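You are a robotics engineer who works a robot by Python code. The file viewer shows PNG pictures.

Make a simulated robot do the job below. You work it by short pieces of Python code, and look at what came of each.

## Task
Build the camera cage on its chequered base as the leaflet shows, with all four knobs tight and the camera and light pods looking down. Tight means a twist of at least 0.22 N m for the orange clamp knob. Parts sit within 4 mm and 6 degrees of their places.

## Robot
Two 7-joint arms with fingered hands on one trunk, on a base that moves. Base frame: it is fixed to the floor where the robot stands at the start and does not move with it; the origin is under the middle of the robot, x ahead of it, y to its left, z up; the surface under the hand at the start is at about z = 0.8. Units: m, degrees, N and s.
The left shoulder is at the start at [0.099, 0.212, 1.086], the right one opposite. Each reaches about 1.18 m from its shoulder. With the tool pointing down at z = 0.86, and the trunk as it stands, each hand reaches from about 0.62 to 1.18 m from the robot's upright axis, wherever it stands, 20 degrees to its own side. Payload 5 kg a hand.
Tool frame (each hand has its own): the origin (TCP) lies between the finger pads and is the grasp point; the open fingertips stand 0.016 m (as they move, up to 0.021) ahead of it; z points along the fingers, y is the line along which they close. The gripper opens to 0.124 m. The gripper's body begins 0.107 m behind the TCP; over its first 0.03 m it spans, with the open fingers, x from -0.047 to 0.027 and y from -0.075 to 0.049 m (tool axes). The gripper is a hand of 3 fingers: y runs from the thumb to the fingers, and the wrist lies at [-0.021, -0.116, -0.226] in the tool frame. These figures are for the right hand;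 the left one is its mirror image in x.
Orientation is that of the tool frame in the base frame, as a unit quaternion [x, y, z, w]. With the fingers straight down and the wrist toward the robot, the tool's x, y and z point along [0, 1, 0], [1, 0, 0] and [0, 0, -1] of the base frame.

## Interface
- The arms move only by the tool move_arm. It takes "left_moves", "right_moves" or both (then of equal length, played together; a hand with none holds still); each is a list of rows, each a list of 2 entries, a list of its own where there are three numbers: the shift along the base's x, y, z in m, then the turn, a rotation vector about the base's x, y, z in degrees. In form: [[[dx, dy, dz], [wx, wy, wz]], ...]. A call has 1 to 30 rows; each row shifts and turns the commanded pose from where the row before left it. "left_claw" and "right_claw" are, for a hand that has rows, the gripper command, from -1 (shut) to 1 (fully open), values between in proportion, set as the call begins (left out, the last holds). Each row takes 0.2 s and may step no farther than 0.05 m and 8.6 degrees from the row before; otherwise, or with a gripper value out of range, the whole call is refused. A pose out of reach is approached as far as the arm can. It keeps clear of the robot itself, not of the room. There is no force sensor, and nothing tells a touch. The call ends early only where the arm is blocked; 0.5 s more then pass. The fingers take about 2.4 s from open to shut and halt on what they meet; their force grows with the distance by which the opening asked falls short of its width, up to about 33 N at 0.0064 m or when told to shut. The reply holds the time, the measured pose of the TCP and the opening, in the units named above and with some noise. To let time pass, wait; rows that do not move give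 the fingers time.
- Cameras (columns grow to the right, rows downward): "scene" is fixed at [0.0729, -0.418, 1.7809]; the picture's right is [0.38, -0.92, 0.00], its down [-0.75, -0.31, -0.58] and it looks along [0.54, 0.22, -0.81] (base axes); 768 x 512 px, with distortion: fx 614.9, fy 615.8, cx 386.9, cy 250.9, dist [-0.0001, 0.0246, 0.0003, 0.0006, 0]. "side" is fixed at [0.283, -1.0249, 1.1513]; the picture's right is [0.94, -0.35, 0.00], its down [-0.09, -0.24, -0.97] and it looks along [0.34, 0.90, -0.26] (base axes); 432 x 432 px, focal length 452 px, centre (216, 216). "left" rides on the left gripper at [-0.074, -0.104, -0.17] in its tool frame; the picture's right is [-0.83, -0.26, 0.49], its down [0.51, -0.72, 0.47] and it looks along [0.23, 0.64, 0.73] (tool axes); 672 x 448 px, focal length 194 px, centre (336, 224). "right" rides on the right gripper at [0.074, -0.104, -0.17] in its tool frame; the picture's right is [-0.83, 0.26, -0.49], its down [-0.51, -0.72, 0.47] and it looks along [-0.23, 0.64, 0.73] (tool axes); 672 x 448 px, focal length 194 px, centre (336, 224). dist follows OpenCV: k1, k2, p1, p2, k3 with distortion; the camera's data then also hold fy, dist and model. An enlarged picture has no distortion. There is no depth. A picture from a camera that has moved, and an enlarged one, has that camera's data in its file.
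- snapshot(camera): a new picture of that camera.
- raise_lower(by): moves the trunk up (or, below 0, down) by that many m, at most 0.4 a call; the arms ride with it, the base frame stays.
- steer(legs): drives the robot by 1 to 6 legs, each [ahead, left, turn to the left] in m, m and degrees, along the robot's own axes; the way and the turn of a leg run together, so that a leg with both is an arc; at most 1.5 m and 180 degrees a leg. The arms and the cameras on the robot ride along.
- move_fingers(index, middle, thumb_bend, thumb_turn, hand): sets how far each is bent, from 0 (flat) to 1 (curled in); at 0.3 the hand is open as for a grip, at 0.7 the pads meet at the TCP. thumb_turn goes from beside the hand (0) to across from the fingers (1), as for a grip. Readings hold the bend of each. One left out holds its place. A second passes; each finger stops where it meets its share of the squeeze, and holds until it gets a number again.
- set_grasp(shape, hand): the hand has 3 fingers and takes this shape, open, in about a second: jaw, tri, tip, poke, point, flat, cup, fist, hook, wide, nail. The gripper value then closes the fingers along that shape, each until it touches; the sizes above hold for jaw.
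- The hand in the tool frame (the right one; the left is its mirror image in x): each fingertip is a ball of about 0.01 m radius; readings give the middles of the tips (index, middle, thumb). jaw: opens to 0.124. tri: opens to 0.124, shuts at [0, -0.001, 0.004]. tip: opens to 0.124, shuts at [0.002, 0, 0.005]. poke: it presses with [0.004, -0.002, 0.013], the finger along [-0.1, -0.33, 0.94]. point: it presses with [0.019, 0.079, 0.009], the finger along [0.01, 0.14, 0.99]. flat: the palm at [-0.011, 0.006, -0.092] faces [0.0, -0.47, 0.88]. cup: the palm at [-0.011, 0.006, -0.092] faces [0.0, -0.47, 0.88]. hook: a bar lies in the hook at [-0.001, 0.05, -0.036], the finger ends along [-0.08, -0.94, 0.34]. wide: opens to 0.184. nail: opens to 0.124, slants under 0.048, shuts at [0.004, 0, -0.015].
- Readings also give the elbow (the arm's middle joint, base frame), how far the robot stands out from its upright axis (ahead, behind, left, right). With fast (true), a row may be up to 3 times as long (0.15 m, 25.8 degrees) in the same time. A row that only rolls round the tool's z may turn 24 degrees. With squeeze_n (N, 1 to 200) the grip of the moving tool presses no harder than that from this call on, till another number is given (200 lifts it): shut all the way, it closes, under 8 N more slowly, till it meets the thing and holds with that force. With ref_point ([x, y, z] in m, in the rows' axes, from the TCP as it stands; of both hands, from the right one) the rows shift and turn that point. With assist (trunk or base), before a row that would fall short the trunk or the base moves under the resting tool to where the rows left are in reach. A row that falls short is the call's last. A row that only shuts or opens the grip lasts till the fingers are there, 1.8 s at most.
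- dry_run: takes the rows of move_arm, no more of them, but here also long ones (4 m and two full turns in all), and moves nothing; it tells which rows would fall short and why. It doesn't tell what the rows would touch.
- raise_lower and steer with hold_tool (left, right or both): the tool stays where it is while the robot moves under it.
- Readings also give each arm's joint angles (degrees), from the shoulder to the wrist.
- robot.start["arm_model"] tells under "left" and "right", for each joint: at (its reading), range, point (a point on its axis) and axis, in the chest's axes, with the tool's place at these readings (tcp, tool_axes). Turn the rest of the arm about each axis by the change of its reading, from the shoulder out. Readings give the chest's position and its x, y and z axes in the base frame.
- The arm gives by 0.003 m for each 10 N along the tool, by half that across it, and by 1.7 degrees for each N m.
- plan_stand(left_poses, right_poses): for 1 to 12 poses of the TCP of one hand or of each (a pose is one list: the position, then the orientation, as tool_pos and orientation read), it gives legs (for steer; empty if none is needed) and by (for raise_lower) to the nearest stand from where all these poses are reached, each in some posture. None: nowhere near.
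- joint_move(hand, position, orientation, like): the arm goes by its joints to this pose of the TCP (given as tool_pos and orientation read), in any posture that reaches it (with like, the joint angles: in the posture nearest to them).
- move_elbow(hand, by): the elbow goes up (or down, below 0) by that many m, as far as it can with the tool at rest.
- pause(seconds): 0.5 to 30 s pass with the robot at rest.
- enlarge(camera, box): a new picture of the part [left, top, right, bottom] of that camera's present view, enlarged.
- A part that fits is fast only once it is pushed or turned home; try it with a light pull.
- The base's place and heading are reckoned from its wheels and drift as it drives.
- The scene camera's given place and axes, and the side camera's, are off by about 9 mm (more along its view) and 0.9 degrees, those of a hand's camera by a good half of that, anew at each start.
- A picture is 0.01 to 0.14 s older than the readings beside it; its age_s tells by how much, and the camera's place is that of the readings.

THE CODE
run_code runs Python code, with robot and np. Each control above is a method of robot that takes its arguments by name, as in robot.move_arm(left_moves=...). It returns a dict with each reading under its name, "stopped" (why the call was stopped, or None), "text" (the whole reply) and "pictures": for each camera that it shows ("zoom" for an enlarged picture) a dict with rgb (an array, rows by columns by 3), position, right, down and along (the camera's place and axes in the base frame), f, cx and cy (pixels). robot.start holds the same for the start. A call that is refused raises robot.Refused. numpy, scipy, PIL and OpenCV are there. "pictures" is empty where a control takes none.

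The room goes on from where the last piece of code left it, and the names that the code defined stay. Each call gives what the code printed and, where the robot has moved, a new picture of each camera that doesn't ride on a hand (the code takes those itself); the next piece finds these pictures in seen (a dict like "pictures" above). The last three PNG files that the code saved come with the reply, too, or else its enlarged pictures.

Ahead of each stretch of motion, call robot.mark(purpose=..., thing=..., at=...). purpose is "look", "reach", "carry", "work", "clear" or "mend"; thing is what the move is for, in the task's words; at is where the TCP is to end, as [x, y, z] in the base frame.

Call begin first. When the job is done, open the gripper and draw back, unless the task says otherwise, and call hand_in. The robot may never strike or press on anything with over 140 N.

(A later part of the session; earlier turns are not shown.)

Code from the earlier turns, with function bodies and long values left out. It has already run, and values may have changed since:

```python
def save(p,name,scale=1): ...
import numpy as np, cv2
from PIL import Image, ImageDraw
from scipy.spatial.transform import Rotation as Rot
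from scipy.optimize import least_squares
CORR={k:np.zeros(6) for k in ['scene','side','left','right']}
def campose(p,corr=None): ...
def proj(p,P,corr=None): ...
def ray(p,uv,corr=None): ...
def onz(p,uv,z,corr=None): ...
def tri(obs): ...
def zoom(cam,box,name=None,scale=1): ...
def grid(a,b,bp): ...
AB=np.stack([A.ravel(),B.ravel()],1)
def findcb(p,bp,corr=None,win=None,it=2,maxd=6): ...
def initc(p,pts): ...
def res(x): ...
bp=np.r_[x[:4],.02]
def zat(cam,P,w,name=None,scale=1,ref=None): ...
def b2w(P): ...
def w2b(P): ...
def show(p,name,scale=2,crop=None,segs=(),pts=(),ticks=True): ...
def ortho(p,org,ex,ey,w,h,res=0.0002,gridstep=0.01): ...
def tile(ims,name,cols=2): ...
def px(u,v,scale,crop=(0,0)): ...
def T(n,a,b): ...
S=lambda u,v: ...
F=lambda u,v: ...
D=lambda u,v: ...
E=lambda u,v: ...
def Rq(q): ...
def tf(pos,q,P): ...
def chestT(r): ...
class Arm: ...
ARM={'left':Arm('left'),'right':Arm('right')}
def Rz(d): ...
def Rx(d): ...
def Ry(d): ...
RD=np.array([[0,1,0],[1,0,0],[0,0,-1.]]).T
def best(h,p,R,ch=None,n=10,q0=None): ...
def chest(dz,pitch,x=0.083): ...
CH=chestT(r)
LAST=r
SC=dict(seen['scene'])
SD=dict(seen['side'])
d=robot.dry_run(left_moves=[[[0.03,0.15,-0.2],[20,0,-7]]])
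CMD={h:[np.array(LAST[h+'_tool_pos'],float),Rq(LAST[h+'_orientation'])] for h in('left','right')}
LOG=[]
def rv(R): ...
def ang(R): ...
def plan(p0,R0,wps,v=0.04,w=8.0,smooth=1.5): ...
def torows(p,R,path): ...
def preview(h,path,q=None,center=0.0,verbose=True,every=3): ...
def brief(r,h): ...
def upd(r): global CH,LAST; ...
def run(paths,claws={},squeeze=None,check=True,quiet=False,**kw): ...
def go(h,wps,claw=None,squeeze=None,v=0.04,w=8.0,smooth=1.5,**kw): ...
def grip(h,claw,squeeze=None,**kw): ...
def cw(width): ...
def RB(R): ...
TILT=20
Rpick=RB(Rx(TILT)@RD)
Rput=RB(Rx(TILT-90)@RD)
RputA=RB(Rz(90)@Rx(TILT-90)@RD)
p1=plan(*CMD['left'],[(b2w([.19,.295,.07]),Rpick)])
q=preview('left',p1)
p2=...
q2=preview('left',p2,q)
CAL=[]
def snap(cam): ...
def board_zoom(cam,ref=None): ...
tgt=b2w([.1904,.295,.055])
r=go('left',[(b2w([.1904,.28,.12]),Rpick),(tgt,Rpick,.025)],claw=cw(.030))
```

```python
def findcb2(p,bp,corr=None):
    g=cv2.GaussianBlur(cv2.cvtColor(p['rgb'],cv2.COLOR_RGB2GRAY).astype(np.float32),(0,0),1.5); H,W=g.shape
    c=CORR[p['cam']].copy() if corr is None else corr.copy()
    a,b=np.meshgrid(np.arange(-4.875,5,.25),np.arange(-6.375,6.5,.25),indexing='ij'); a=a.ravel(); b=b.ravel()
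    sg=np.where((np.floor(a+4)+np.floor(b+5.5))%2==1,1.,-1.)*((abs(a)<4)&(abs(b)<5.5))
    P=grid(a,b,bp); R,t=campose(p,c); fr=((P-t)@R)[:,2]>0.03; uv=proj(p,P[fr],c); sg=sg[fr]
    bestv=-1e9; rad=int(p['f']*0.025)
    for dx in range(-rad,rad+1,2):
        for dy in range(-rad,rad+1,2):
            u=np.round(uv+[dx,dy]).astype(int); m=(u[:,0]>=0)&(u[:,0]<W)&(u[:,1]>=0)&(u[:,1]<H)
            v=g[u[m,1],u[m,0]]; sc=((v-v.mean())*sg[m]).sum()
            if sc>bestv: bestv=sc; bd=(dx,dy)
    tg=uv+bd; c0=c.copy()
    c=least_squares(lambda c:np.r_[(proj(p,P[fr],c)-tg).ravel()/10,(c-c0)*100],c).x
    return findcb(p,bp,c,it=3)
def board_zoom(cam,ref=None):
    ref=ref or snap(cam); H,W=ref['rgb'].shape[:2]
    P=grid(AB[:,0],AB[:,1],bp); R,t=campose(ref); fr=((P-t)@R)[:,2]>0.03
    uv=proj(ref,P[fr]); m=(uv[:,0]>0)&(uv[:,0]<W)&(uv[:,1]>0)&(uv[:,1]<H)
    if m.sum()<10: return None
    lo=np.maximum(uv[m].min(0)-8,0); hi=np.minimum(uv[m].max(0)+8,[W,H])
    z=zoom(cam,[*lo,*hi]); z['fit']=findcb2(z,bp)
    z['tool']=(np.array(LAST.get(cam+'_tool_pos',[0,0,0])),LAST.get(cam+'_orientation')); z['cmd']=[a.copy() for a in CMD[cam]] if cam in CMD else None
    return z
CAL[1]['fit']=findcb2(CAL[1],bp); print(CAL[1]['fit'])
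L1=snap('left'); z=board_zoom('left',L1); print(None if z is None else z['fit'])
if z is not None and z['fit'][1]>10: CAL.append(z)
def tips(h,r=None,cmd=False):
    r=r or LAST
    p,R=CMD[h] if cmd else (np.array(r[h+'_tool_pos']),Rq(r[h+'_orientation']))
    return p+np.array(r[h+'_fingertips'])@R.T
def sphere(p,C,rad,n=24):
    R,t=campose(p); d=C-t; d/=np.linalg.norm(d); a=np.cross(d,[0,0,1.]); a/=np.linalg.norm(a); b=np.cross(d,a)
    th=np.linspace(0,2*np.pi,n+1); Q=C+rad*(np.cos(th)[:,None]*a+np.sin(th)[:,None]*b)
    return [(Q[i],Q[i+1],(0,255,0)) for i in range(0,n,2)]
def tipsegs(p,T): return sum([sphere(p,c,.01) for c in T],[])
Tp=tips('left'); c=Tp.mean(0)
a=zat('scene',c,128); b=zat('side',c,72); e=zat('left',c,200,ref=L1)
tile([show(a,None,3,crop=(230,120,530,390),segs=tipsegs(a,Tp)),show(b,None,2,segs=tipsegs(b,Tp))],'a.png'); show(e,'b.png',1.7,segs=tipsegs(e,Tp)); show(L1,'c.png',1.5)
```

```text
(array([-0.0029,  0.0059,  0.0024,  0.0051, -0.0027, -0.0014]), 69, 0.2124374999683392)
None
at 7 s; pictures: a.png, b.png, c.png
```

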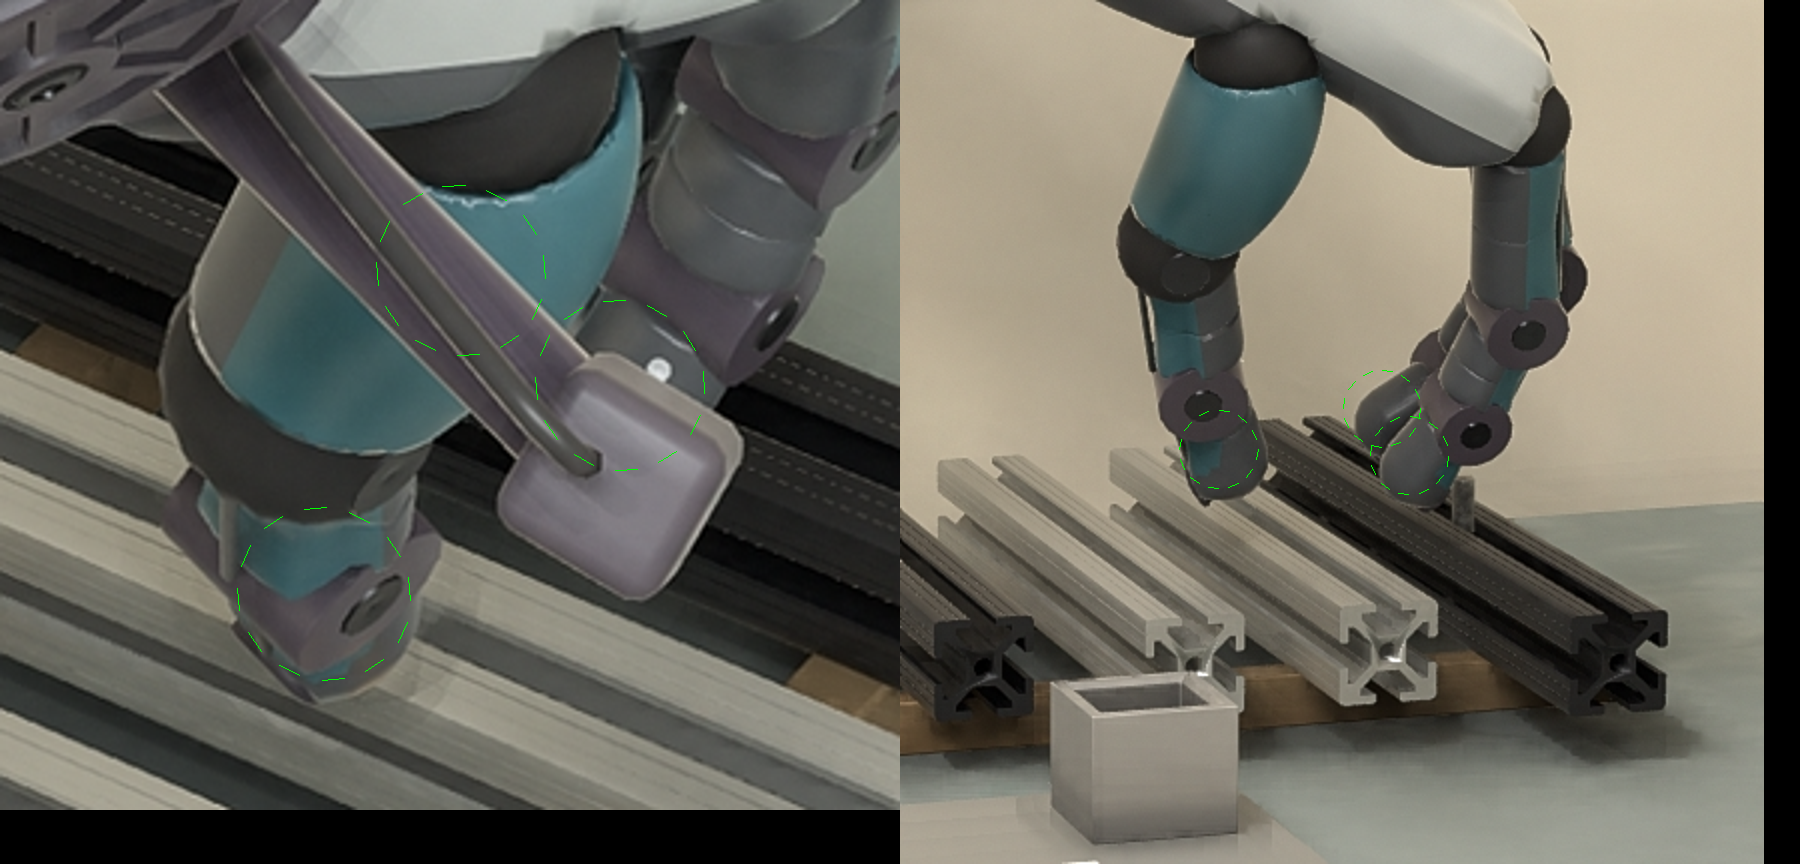

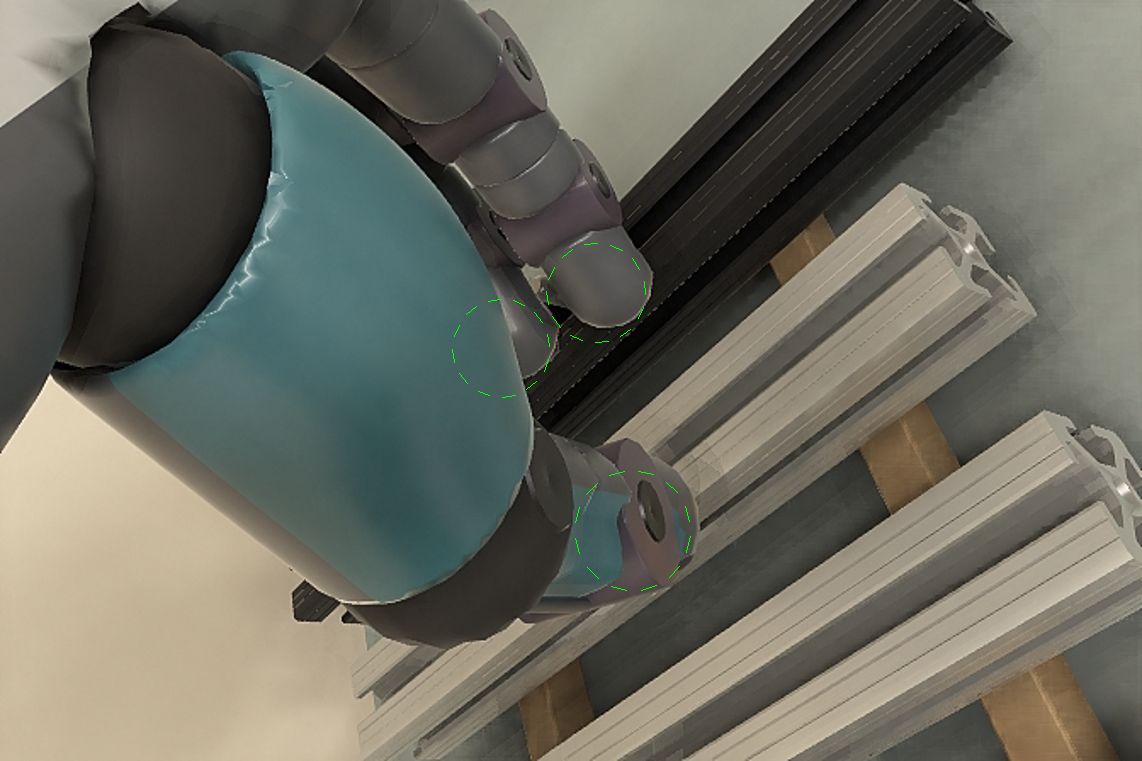

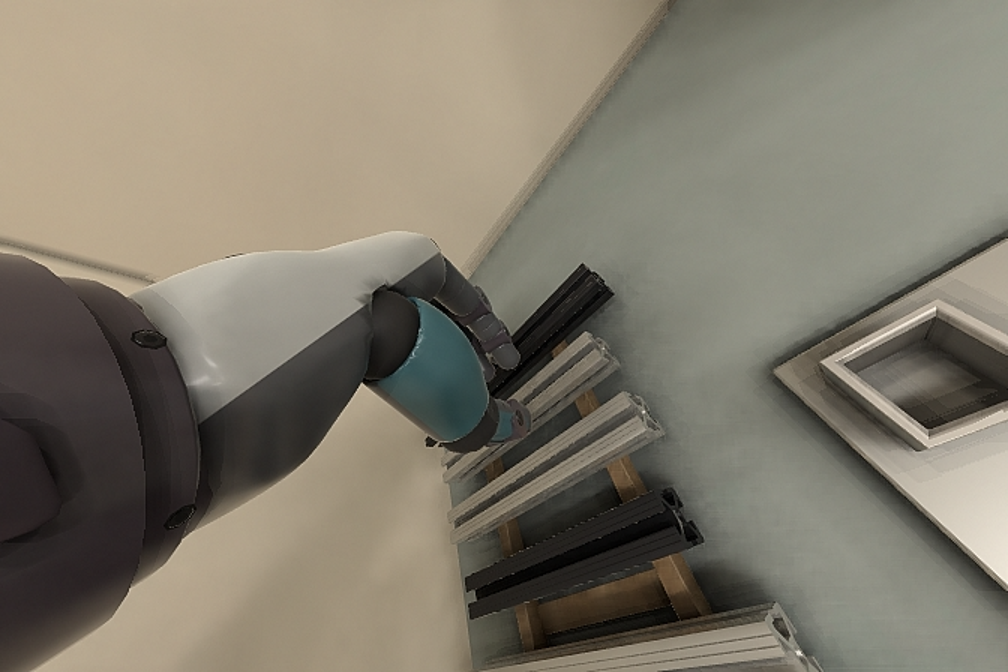

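```python
SA=lambda u,v:(a,px(u,v,3,(230,120))); SB=lambda u,v:(b,px(u-900,v,2)); SE=lambda u,v:(e,px(u,v,1.7))
pT=np.array(LAST['left_tool_pos']); RT=Rq(LAST['left_orientation'])
for n,o in [('iDIP',[SA(778,318),SB(1475,436)]),('iPIP',[SA(868,140),SB(1525,335)]),('tIP',[SA(365,600),SB(1203,405)]),('tMCP',[SA(372,490),SB(1185,272)])]:
    X,er=tri(o); print(n,(X-pT)@RT,np.round(er,4),proj(e,X)*1.7)
show(b,'a.png',6,crop=(110,140,350,270),segs=tipsegs(b,Tp))
L1z=zat('left',b2w([.17,.24,.02]),150,ref=L1); show(L1z,'b.png',1.8)
```

```text
iDIP [-0.02    0.0364 -0.0073] [0.0004 0.0004] [598.6356 189.3782]
iPIP [-0.0225  0.0442 -0.0374] [0. 0.] [516.349   73.0831]
tIP [-0.0109 -0.0347 -0.0158] [0.0002 0.0002] [645.7982 523.8391]
tMCP [-0.0161 -0.0466 -0.0568] [0.0016 0.0016] [549.6592 506.2132]
at 7 s; pictures: a.png, b.png
```

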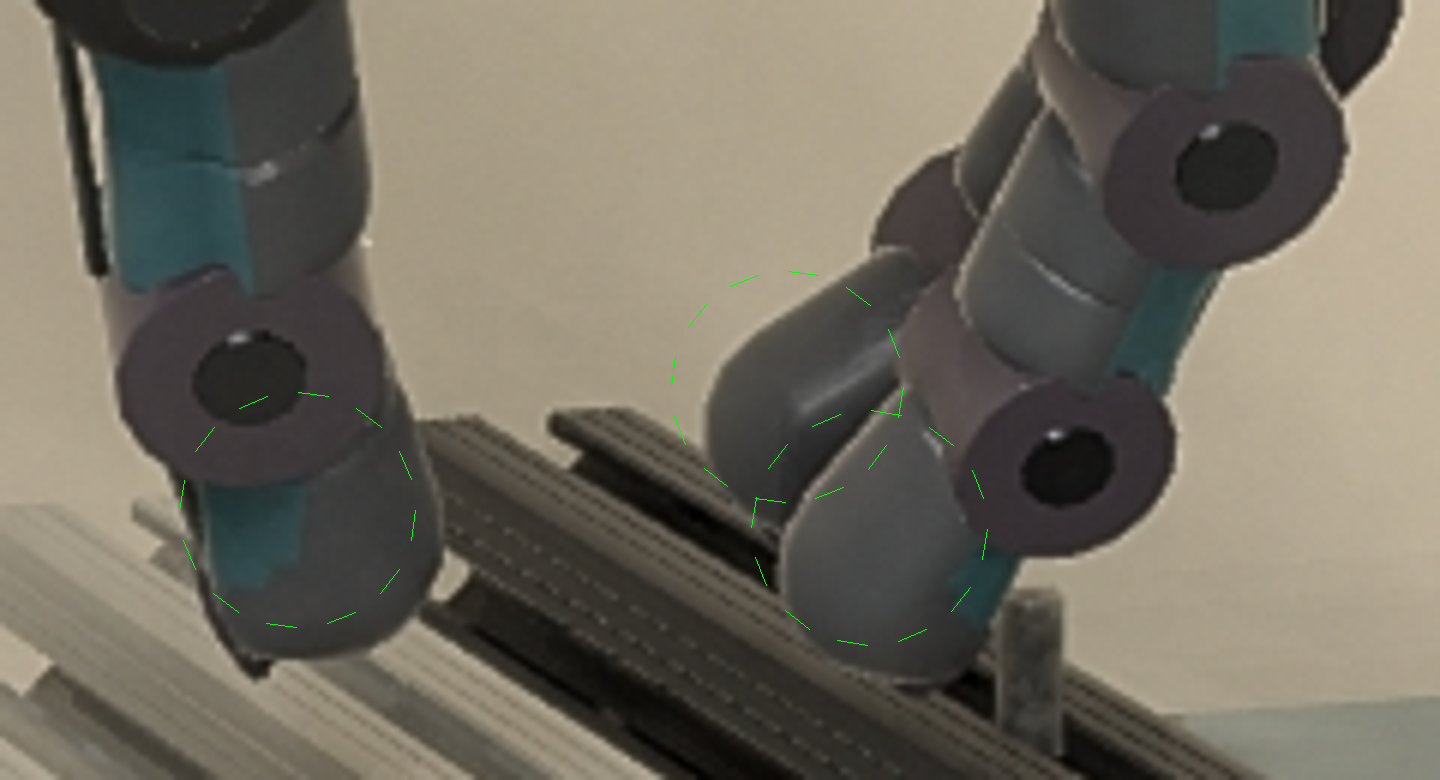

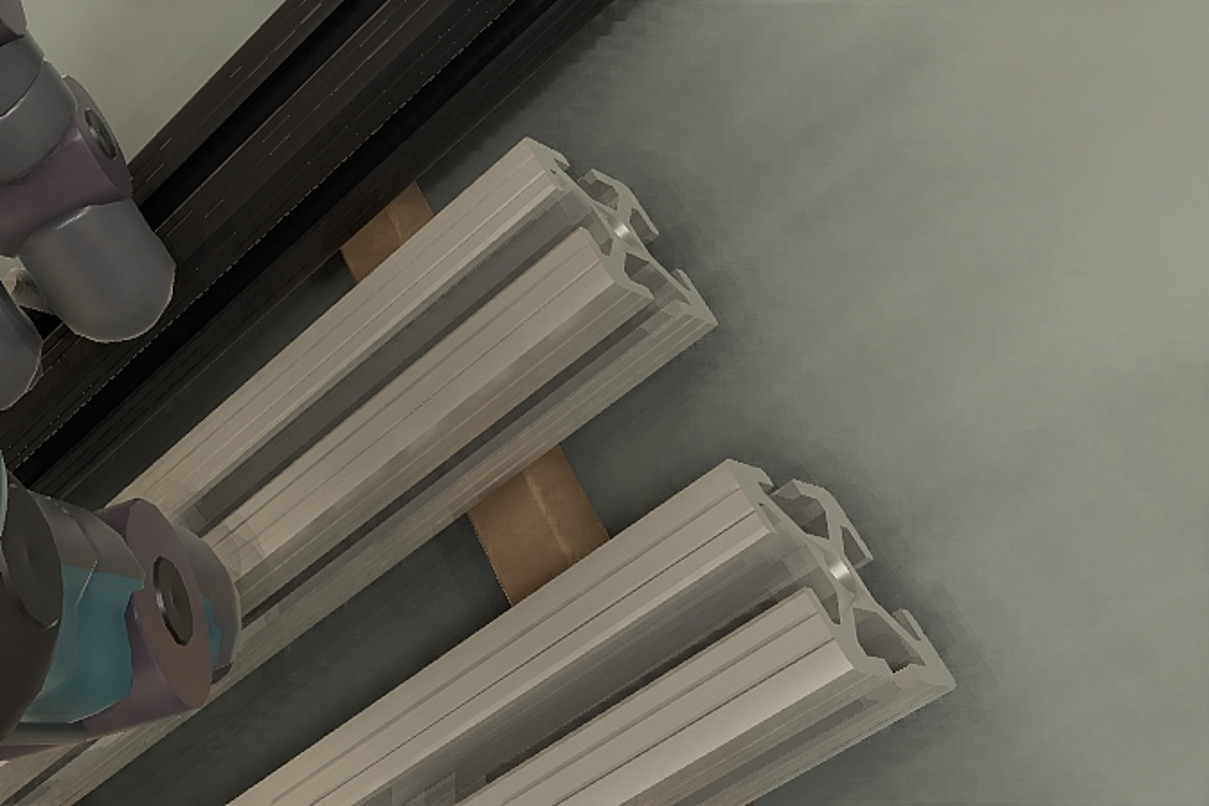

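```python
def bvec(v): return Rz(np.degrees(bp[3]))@np.asarray(v,float)
CMD['left'][0]=CMD['left'][0]+bvec([.0043,-.0012,-.003])
TILT=5
Rpick=RB(Rx(TILT)@RD); Rput=RB(Rx(TILT-90)@RD)
tgt=b2w([.1904,.28,.0245])
robot.mark(purpose='reach',thing='first post',at=tgt.tolist())
r=go('left',[(b2w([.1904,.28,.042]),Rpick,.015),(tgt,Rpick,.008)])
def barsegs(C,ax,L,R=None,w=.025,col=(255,0,255)):
    """box with centre C, long axis ax; R columns give the two cross axes"""
    u,v=R
    cs=[np.asarray(C)+s*ax*L/2+a_*u*w/2+b_*v*w/2 for s in(-1,1) for a_,b_ in((-1,-1),(1,-1),(1,1),(-1,1))]
    return [(cs[i],cs[j],col) for i,j in[(0,1),(1,2),(2,3),(3,0),(4,5),(5,6),(6,7),(7,4),(0,4),(1,5),(2,6),(3,7)]]
def look(h,name='a.png',c=None,segs=(),ws=72,wh=200,tipsToo=True):
    Tp=tips(h,cmd=True); c=Tp.mean(0) if c is None else c
    a=zat('scene',c,128); b=zat('side',c,ws); e=zat(h,c,wh)
    sg=lambda p:(tipsegs(p,Tp) if tipsToo else [])+list(segs)
    tile([show(a,None,1.2,segs=sg(a)),show(b,None,2,segs=sg(b)),show(e,None,1.35,segs=sg(e))],name)
    return a,b,e
a,b,e=look('left'); print(r['left_fingertips'],r['left_bend'])
```

```text
left t 8.7 stop None pos_b [0.1885 0.2795 0.0307] dev [-1.9 -0.3  6.2] [-0.2 -0.4  0. ] w 0.0277 q [62.7, 28.6, -49.9, 74.3, 30.0, -61.3, 27.3] elb_b [-0.344  0.435  0.253]
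[[-0.0079, 0.0242, 0.0051], [0.0151, 0.0231, 0.004], [0.0005, -0.0263, 0.0045]] [0.6, 0.62, 0.61, 1.0]
at 9 s; pictures: scene, side, a.png
```

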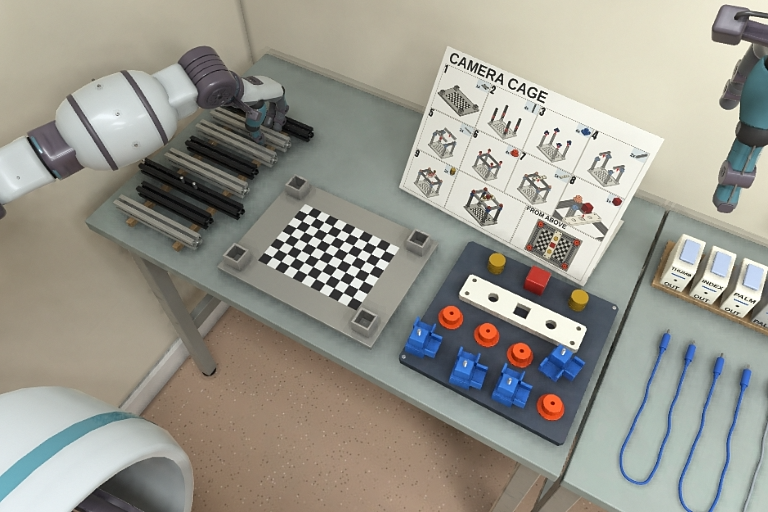

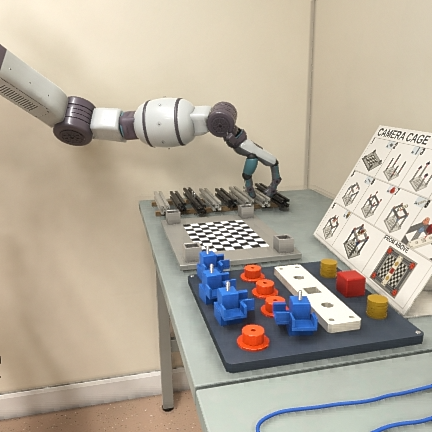

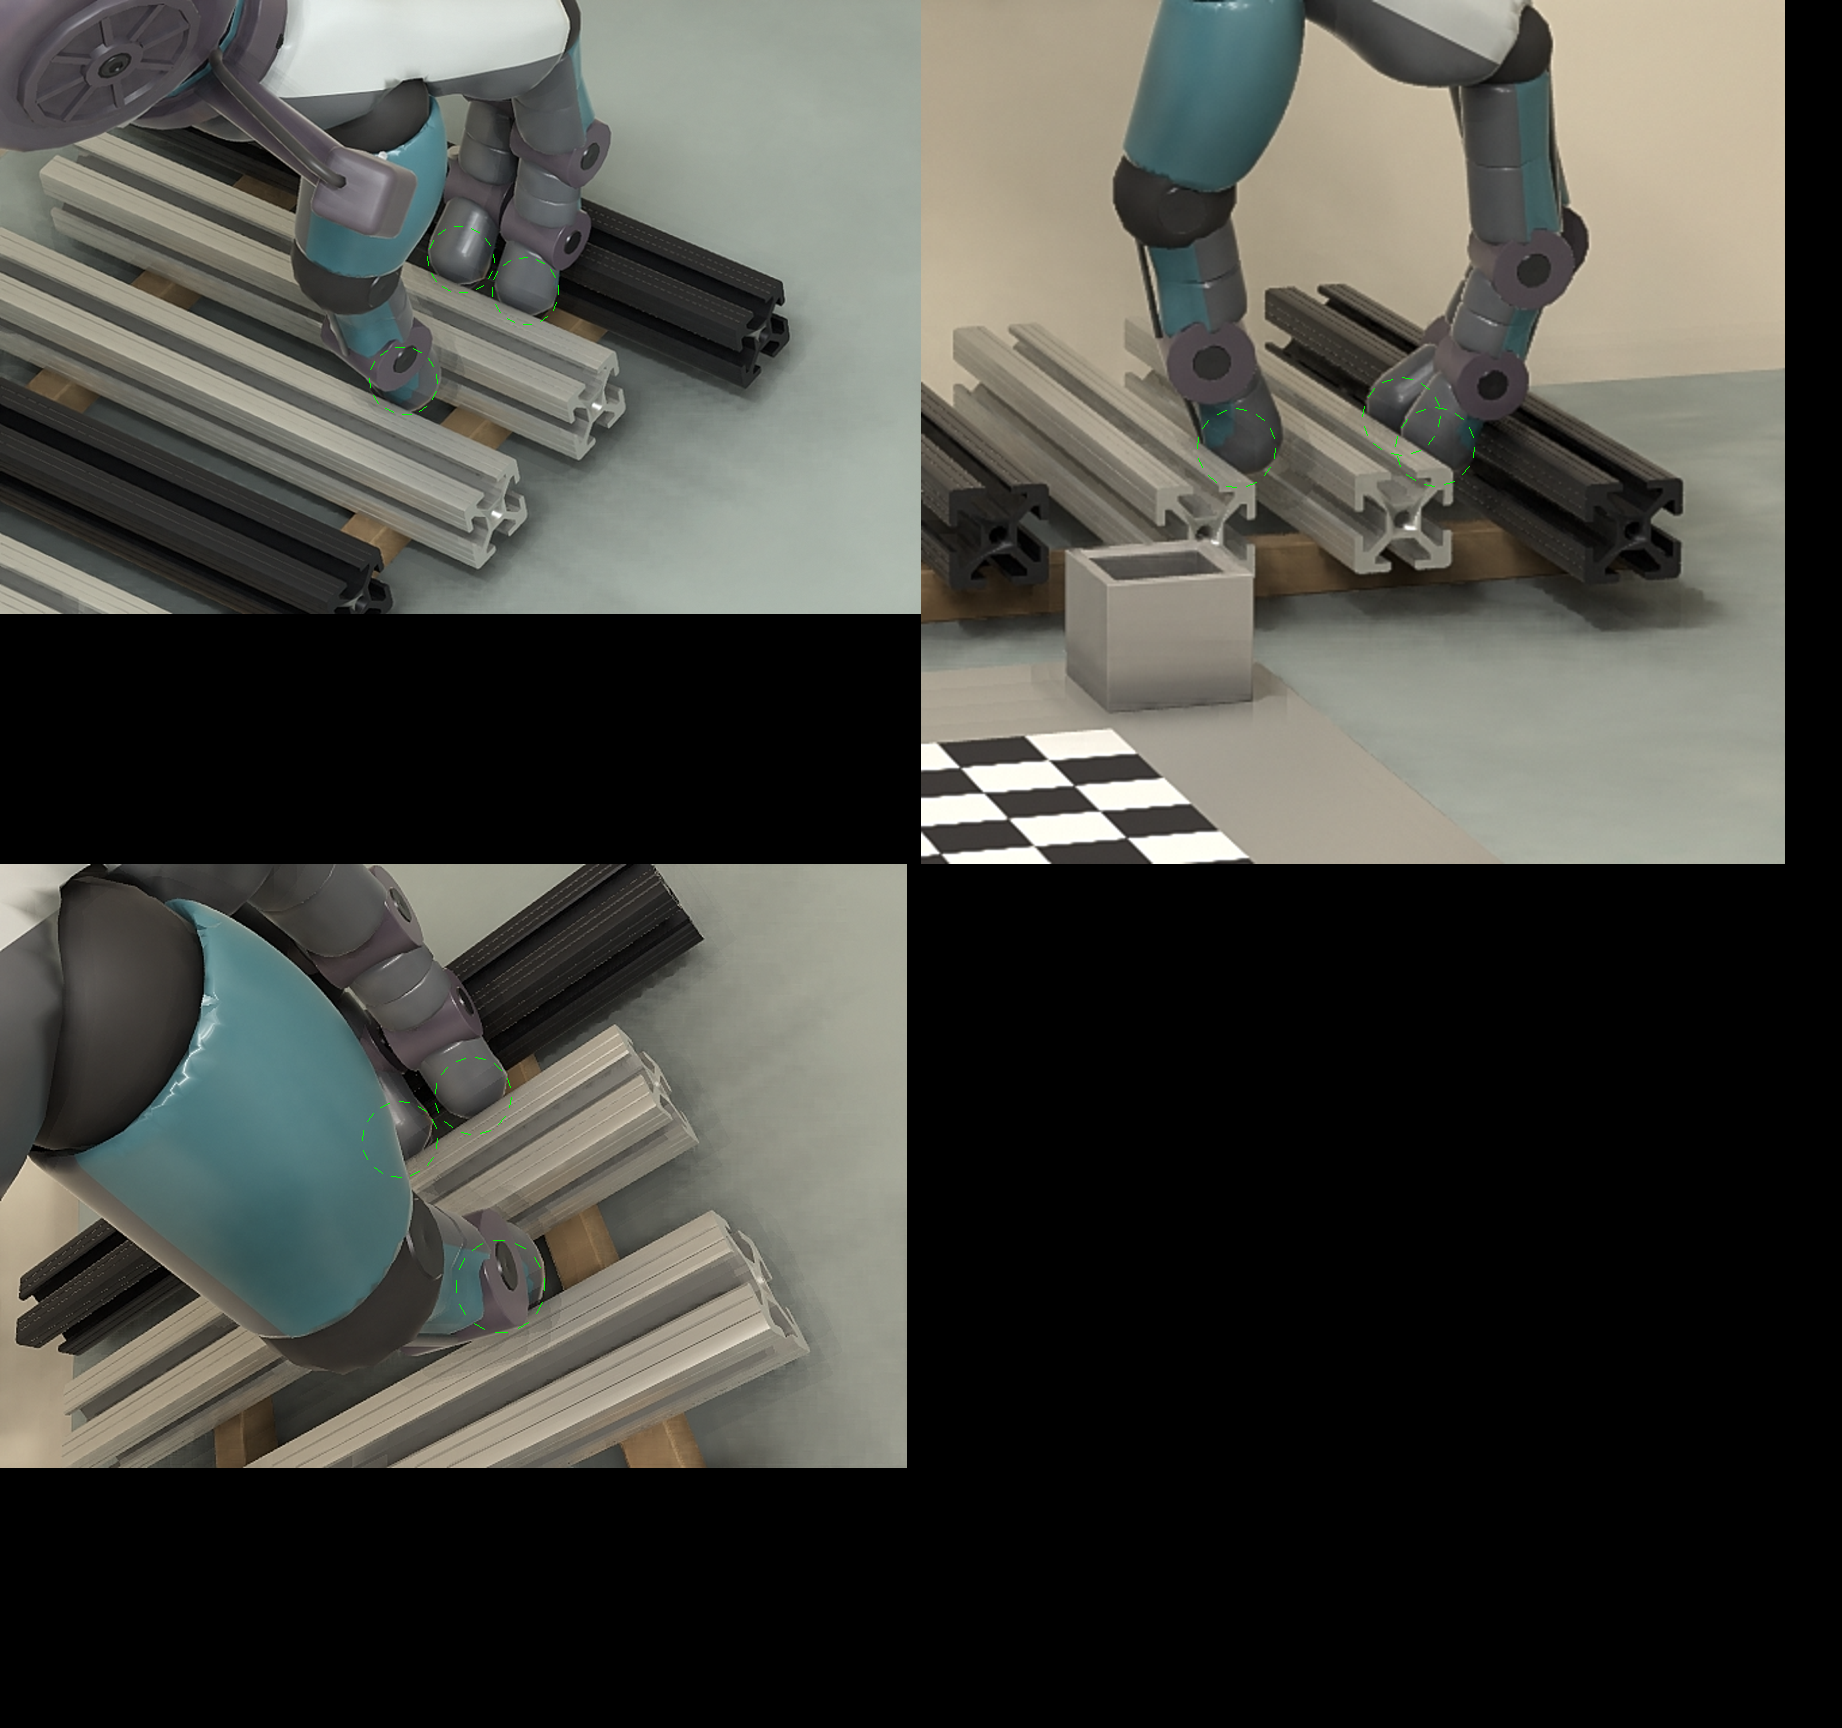

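```python
robot.mark(purpose='reach',thing='first post',at=tgt.tolist())
r=robot.move_fingers(index=0.51,middle=0.51,hand='left'); upd(r); brief(r,'left'); print(r['left_fingertips'],r['left_bend'])
def look(h,name='a.png',c=None,segs=(),ws=72,wh=200,tipsToo=True):
    Tp=tips(h,cmd=True); c=Tp.mean(0) if c is None else c
    a=zat('scene',c,128); b=zat('side',c,ws); e=zat(h,c,wh)
    sg=lambda p:(tipsegs(p,Tp) if tipsToo else [])+list(segs)
    T_=Image.new('RGB',(768+1024,1024)); T_.paste(show(a,None,1,segs=sg(a)),(0,0)); T_.paste(show(e,None,768/672,segs=sg(e)),(0,512)); T_.paste(show(b,None,1024/432,segs=sg(b)),(768,0)); T_.save(name)
    return a,b,e
a,b,e=look('left')
```

```text
left t 10.0 stop None pos_b [0.189  0.2803 0.0281] dev [-1.3  0.4  3.6] [-0.3 -0.2  0. ] w 0.0506 q [62.7, 28.5, -50.0, 74.2, 30.1, -61.3, 27.2] elb_b [-0.341  0.434  0.252]
[[-0.0082, 0.0386, 0.0049], [0.016, 0.0402, 0.0071], [0.0015, -0.0251, 0.0034]] [0.51, 0.5, 0.61, 1.0]
at 10 s; pictures: scene, side, a.png
```

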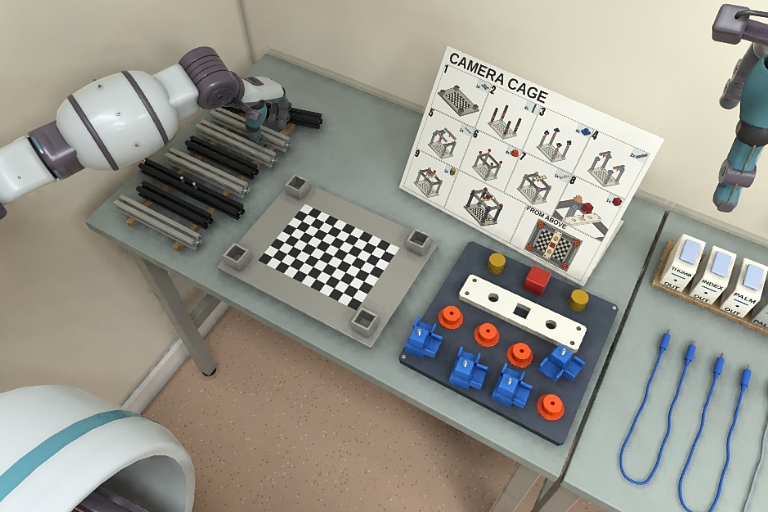

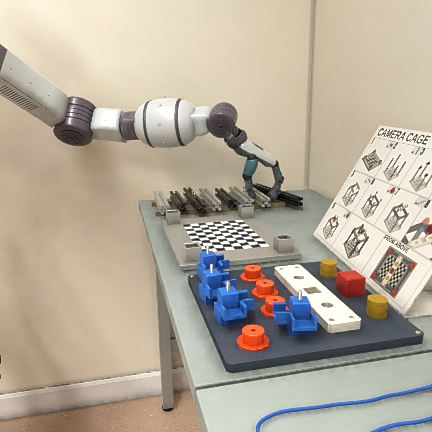

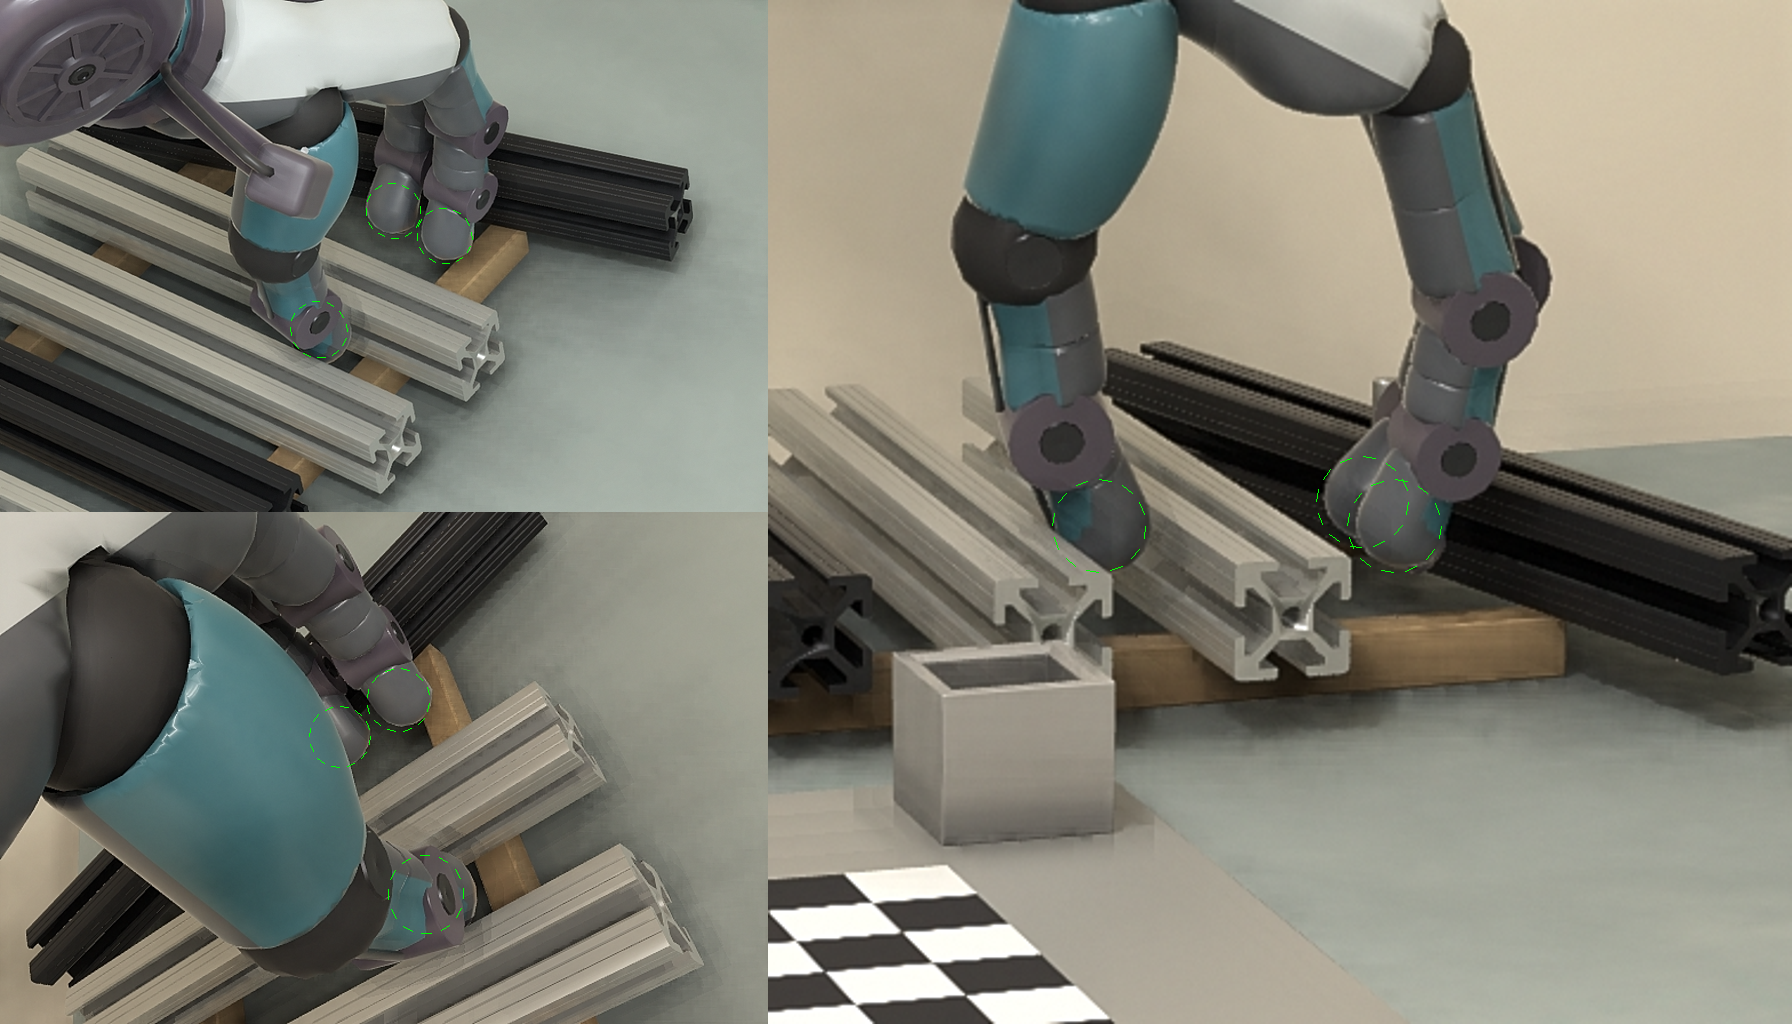

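```python
tgt=b2w([.1944,.28,.020])
robot.mark(purpose='reach',thing='first post',at=tgt.tolist())
r=go('left',[(tgt,Rpick,.005)],claw=cw(.030)); print(r['left_fingertips'],r['left_bend'])
r=grip('left',-1); print(r['left_fingertips'],r['left_bend'])
a,b,e=look('left')
```

```text
left t 11.1 stop None pos_b [0.1919 0.2804 0.0239] dev [-2.4  0.7  3.9] [-0.1 -0.2 -0.1] w 0.0304 q [62.8, 28.0, -50.0, 73.0, 30.1, -60.7, 26.8] elb_b [-0.344  0.43   0.251]
[[-0.0075, 0.0249, 0.0056], [0.0148, 0.0255, 0.0062], [0.0005, -0.0235, 0.0039]] [0.6, 0.6, 0.61, 1.0]
left t 12.4 stop None pos_b [0.1918 0.2806 0.0238] dev [-2.5  0.9  3.8] [-0.3 -0.2  0.1] w 0.0188 q [62.8, 28.1, -50.0, 73.1, 30.1, -60.6, 26.9] elb_b [-0.344  0.433  0.253]
[[-0.0086, 0.0178, 0.0046], [0.0151, 0.0186, 0.0039], [0.0, -0.0211, 0.0026]] [0.64, 0.64, 0.63, 1.0]
at 12 s; pictures: scene, side, a.png
```

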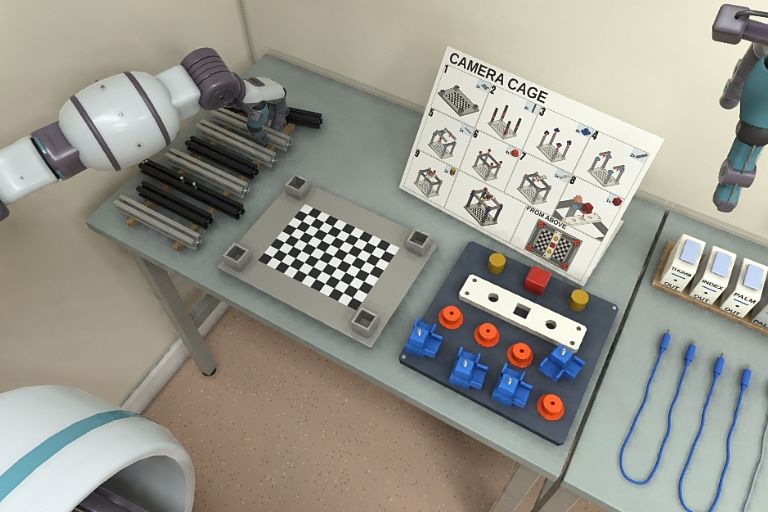

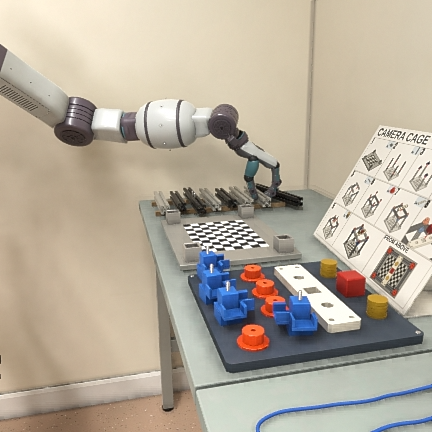

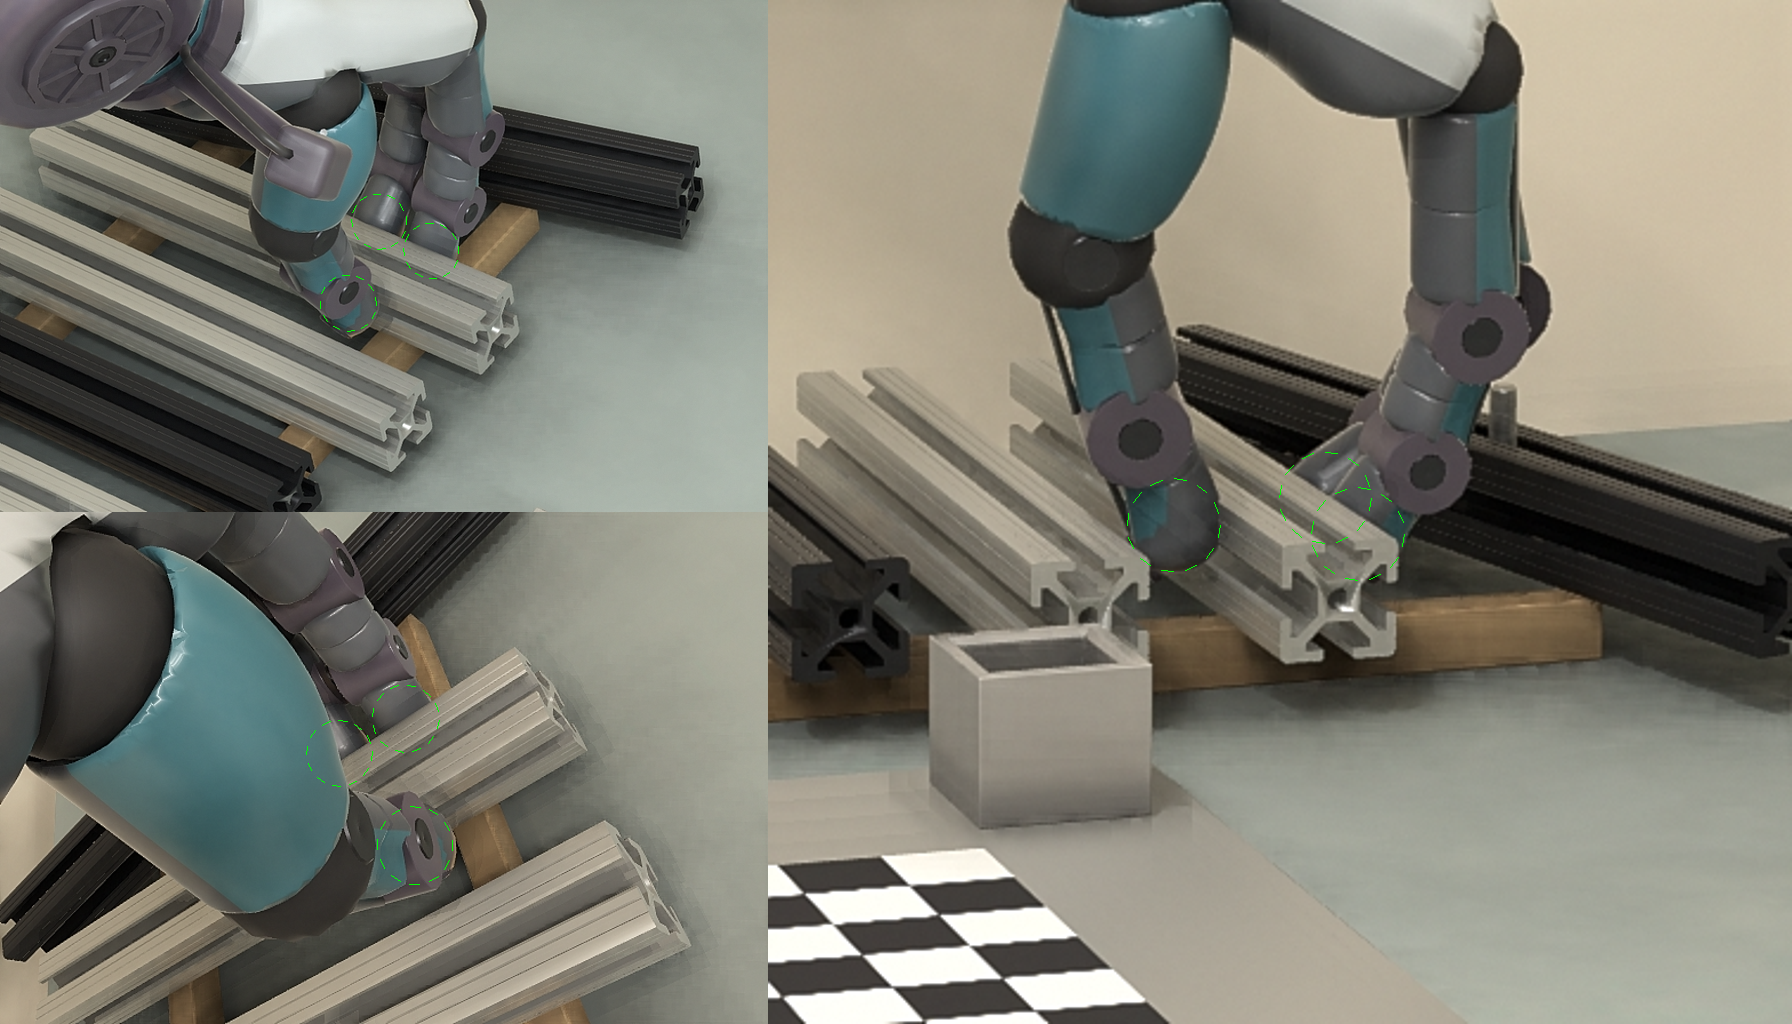

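```python
def inhand(h,p,R):
    pt,Rt=CMD[h]; return Rt.T@(np.asarray(p)-pt),Rt.T@R
def held(h,H):
    pt,Rt=CMD[h]; return pt+Rt@H[0],Rt@H[1]
def toolfor(H,p,R):
    Rt=R@H[1].T; return np.asarray(p)-Rt@H[0],Rt
# post frame: origin at its bottom end, z up along it
Rlie=RB(Rx(90))
H=inhand('left',b2w([.1929,.4306,.0115]),Rlie); print(H)
SOCK={'FR':(.1003,-.14),'NR':(-.0997,-.14),'FL':(.1003,.14),'NL':(-.0997,.14)}
pT,RT=toolfor(H,b2w([*SOCK['FR'],.042]),RB(np.eye(3))); print(w2b(pT),ang(RT@Rput.T))
wps=[(b2w([.1944,.275,.075]),Rpick,.025),(b2w([.16,.12,.19]),RB(Rx(-35)@RD)),(pT+bvec([0,.03,.025]),RT),(pT,RT,.02)]
path=plan(*CMD['left'],wps); preview('left',path)
print([np.round(w2b(p+R@H[0]),3).tolist() for p,R in path])
robot.mark(purpose='carry',thing='first post',at=pT.tolist())
r=run({'left':path}); print(r['left_fingertips'])
def postsegs(p,R,L=.2,col=(255,0,255)): return barsegs(p+R[:,2]*L/2,R[:,2],L,(R[:,0],R[:,1]),col=col)
pp,Rp=held('left',H)
a=zat('scene',pp+[0,0,.08],220); b=zat('side',pp+[0,0,.08],150); e=snap('left')
tile([show(a,None,1.3,segs=postsegs(pp,Rp)),show(b,None,2,segs=postsegs(pp,Rp))],'a.png'); show(e,'b.png',1.5,segs=postsegs(pp,Rp))
```

```text
(array([ 0.1493, -0.0015,  0.0216]), array([[-0.    ,  0.0872, -0.9962],
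       [ 1.    ,  0.    , -0.    ],
       [ 0.    , -0.9962, -0.0872]]))
[ 0.1018 -0.1315  0.1926] 2.014387002017159e-14
0 [ 63  28 -50  73  30 -61  27] e0.000 elb [-0.34  0.43  0.25] wr [0.08 0.28 0.26]
3 [ 64  29 -46  79  37 -66  28] e0.000 elb [-0.34  0.44  0.27] wr [0.07 0.28 0.32]
6 [ 61  27 -38  85  51 -64  34] e0.000 elb [-0.35  0.43  0.24] wr [0.05 0.27 0.36]
9 [ 53  22 -32  89  61 -55  39] e0.000 elb [-0.37  0.39  0.19] wr [0.03 0.24 0.32]
12 [ 45  13 -28  89  71 -43  37] e0.000 elb [-0.4   0.31  0.13] wr [-0.    0.17  0.25]
15 [ 41   5 -28  86  77 -37  30] e0.000 elb [-0.42  0.25  0.11] wr [-0.01  0.1   0.2 ]
16 [ 40   5 -29  85  77 -36  29] e0.000 elb [-0.42  0.25  0.11] wr [-0.01  0.1   0.19]
[[0.193, 0.43, 0.02], [0.193, 0.428, 0.042], [0.191, 0.419, 0.062], [0.186, 0.391, 0.069], [0.179, 0.355, 0.071], [0.172, 0.316, 0.075], [0.165, 0.274, 0.08], [0.158, 0.229, 0.083], [0.149, 0.179, 0.077], [0.14, 0.127, 0.069], [0.131, 0.073, 0.064], [0.121, 0.018, 0.062], [0.112, -0.038, 0.062], [0.104, -0.091, 0.064], [0.1, -0.121, 0.058], [0.1, -0.135, 0.046], [0.1, -0.14, 0.042]]
left t 16.3 stop None pos_b [ 0.0983 -0.1316  0.1953] dev [-3.5  0.4  2.7] [ 0.  -0.1 -0.1] w 0.0186 q [45.2, 12.3, -39.1, 85.9, 83.4, -27.3, 32.9] elb_b [-0.403  0.305  0.134]
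[[-0.0082, 0.0194, 0.0042], [0.0151, 0.0186, 0.0039], [0.0003, -0.0194, 0.0031]]
at 16 s; pictures: scene, side, a.png, b.png
```

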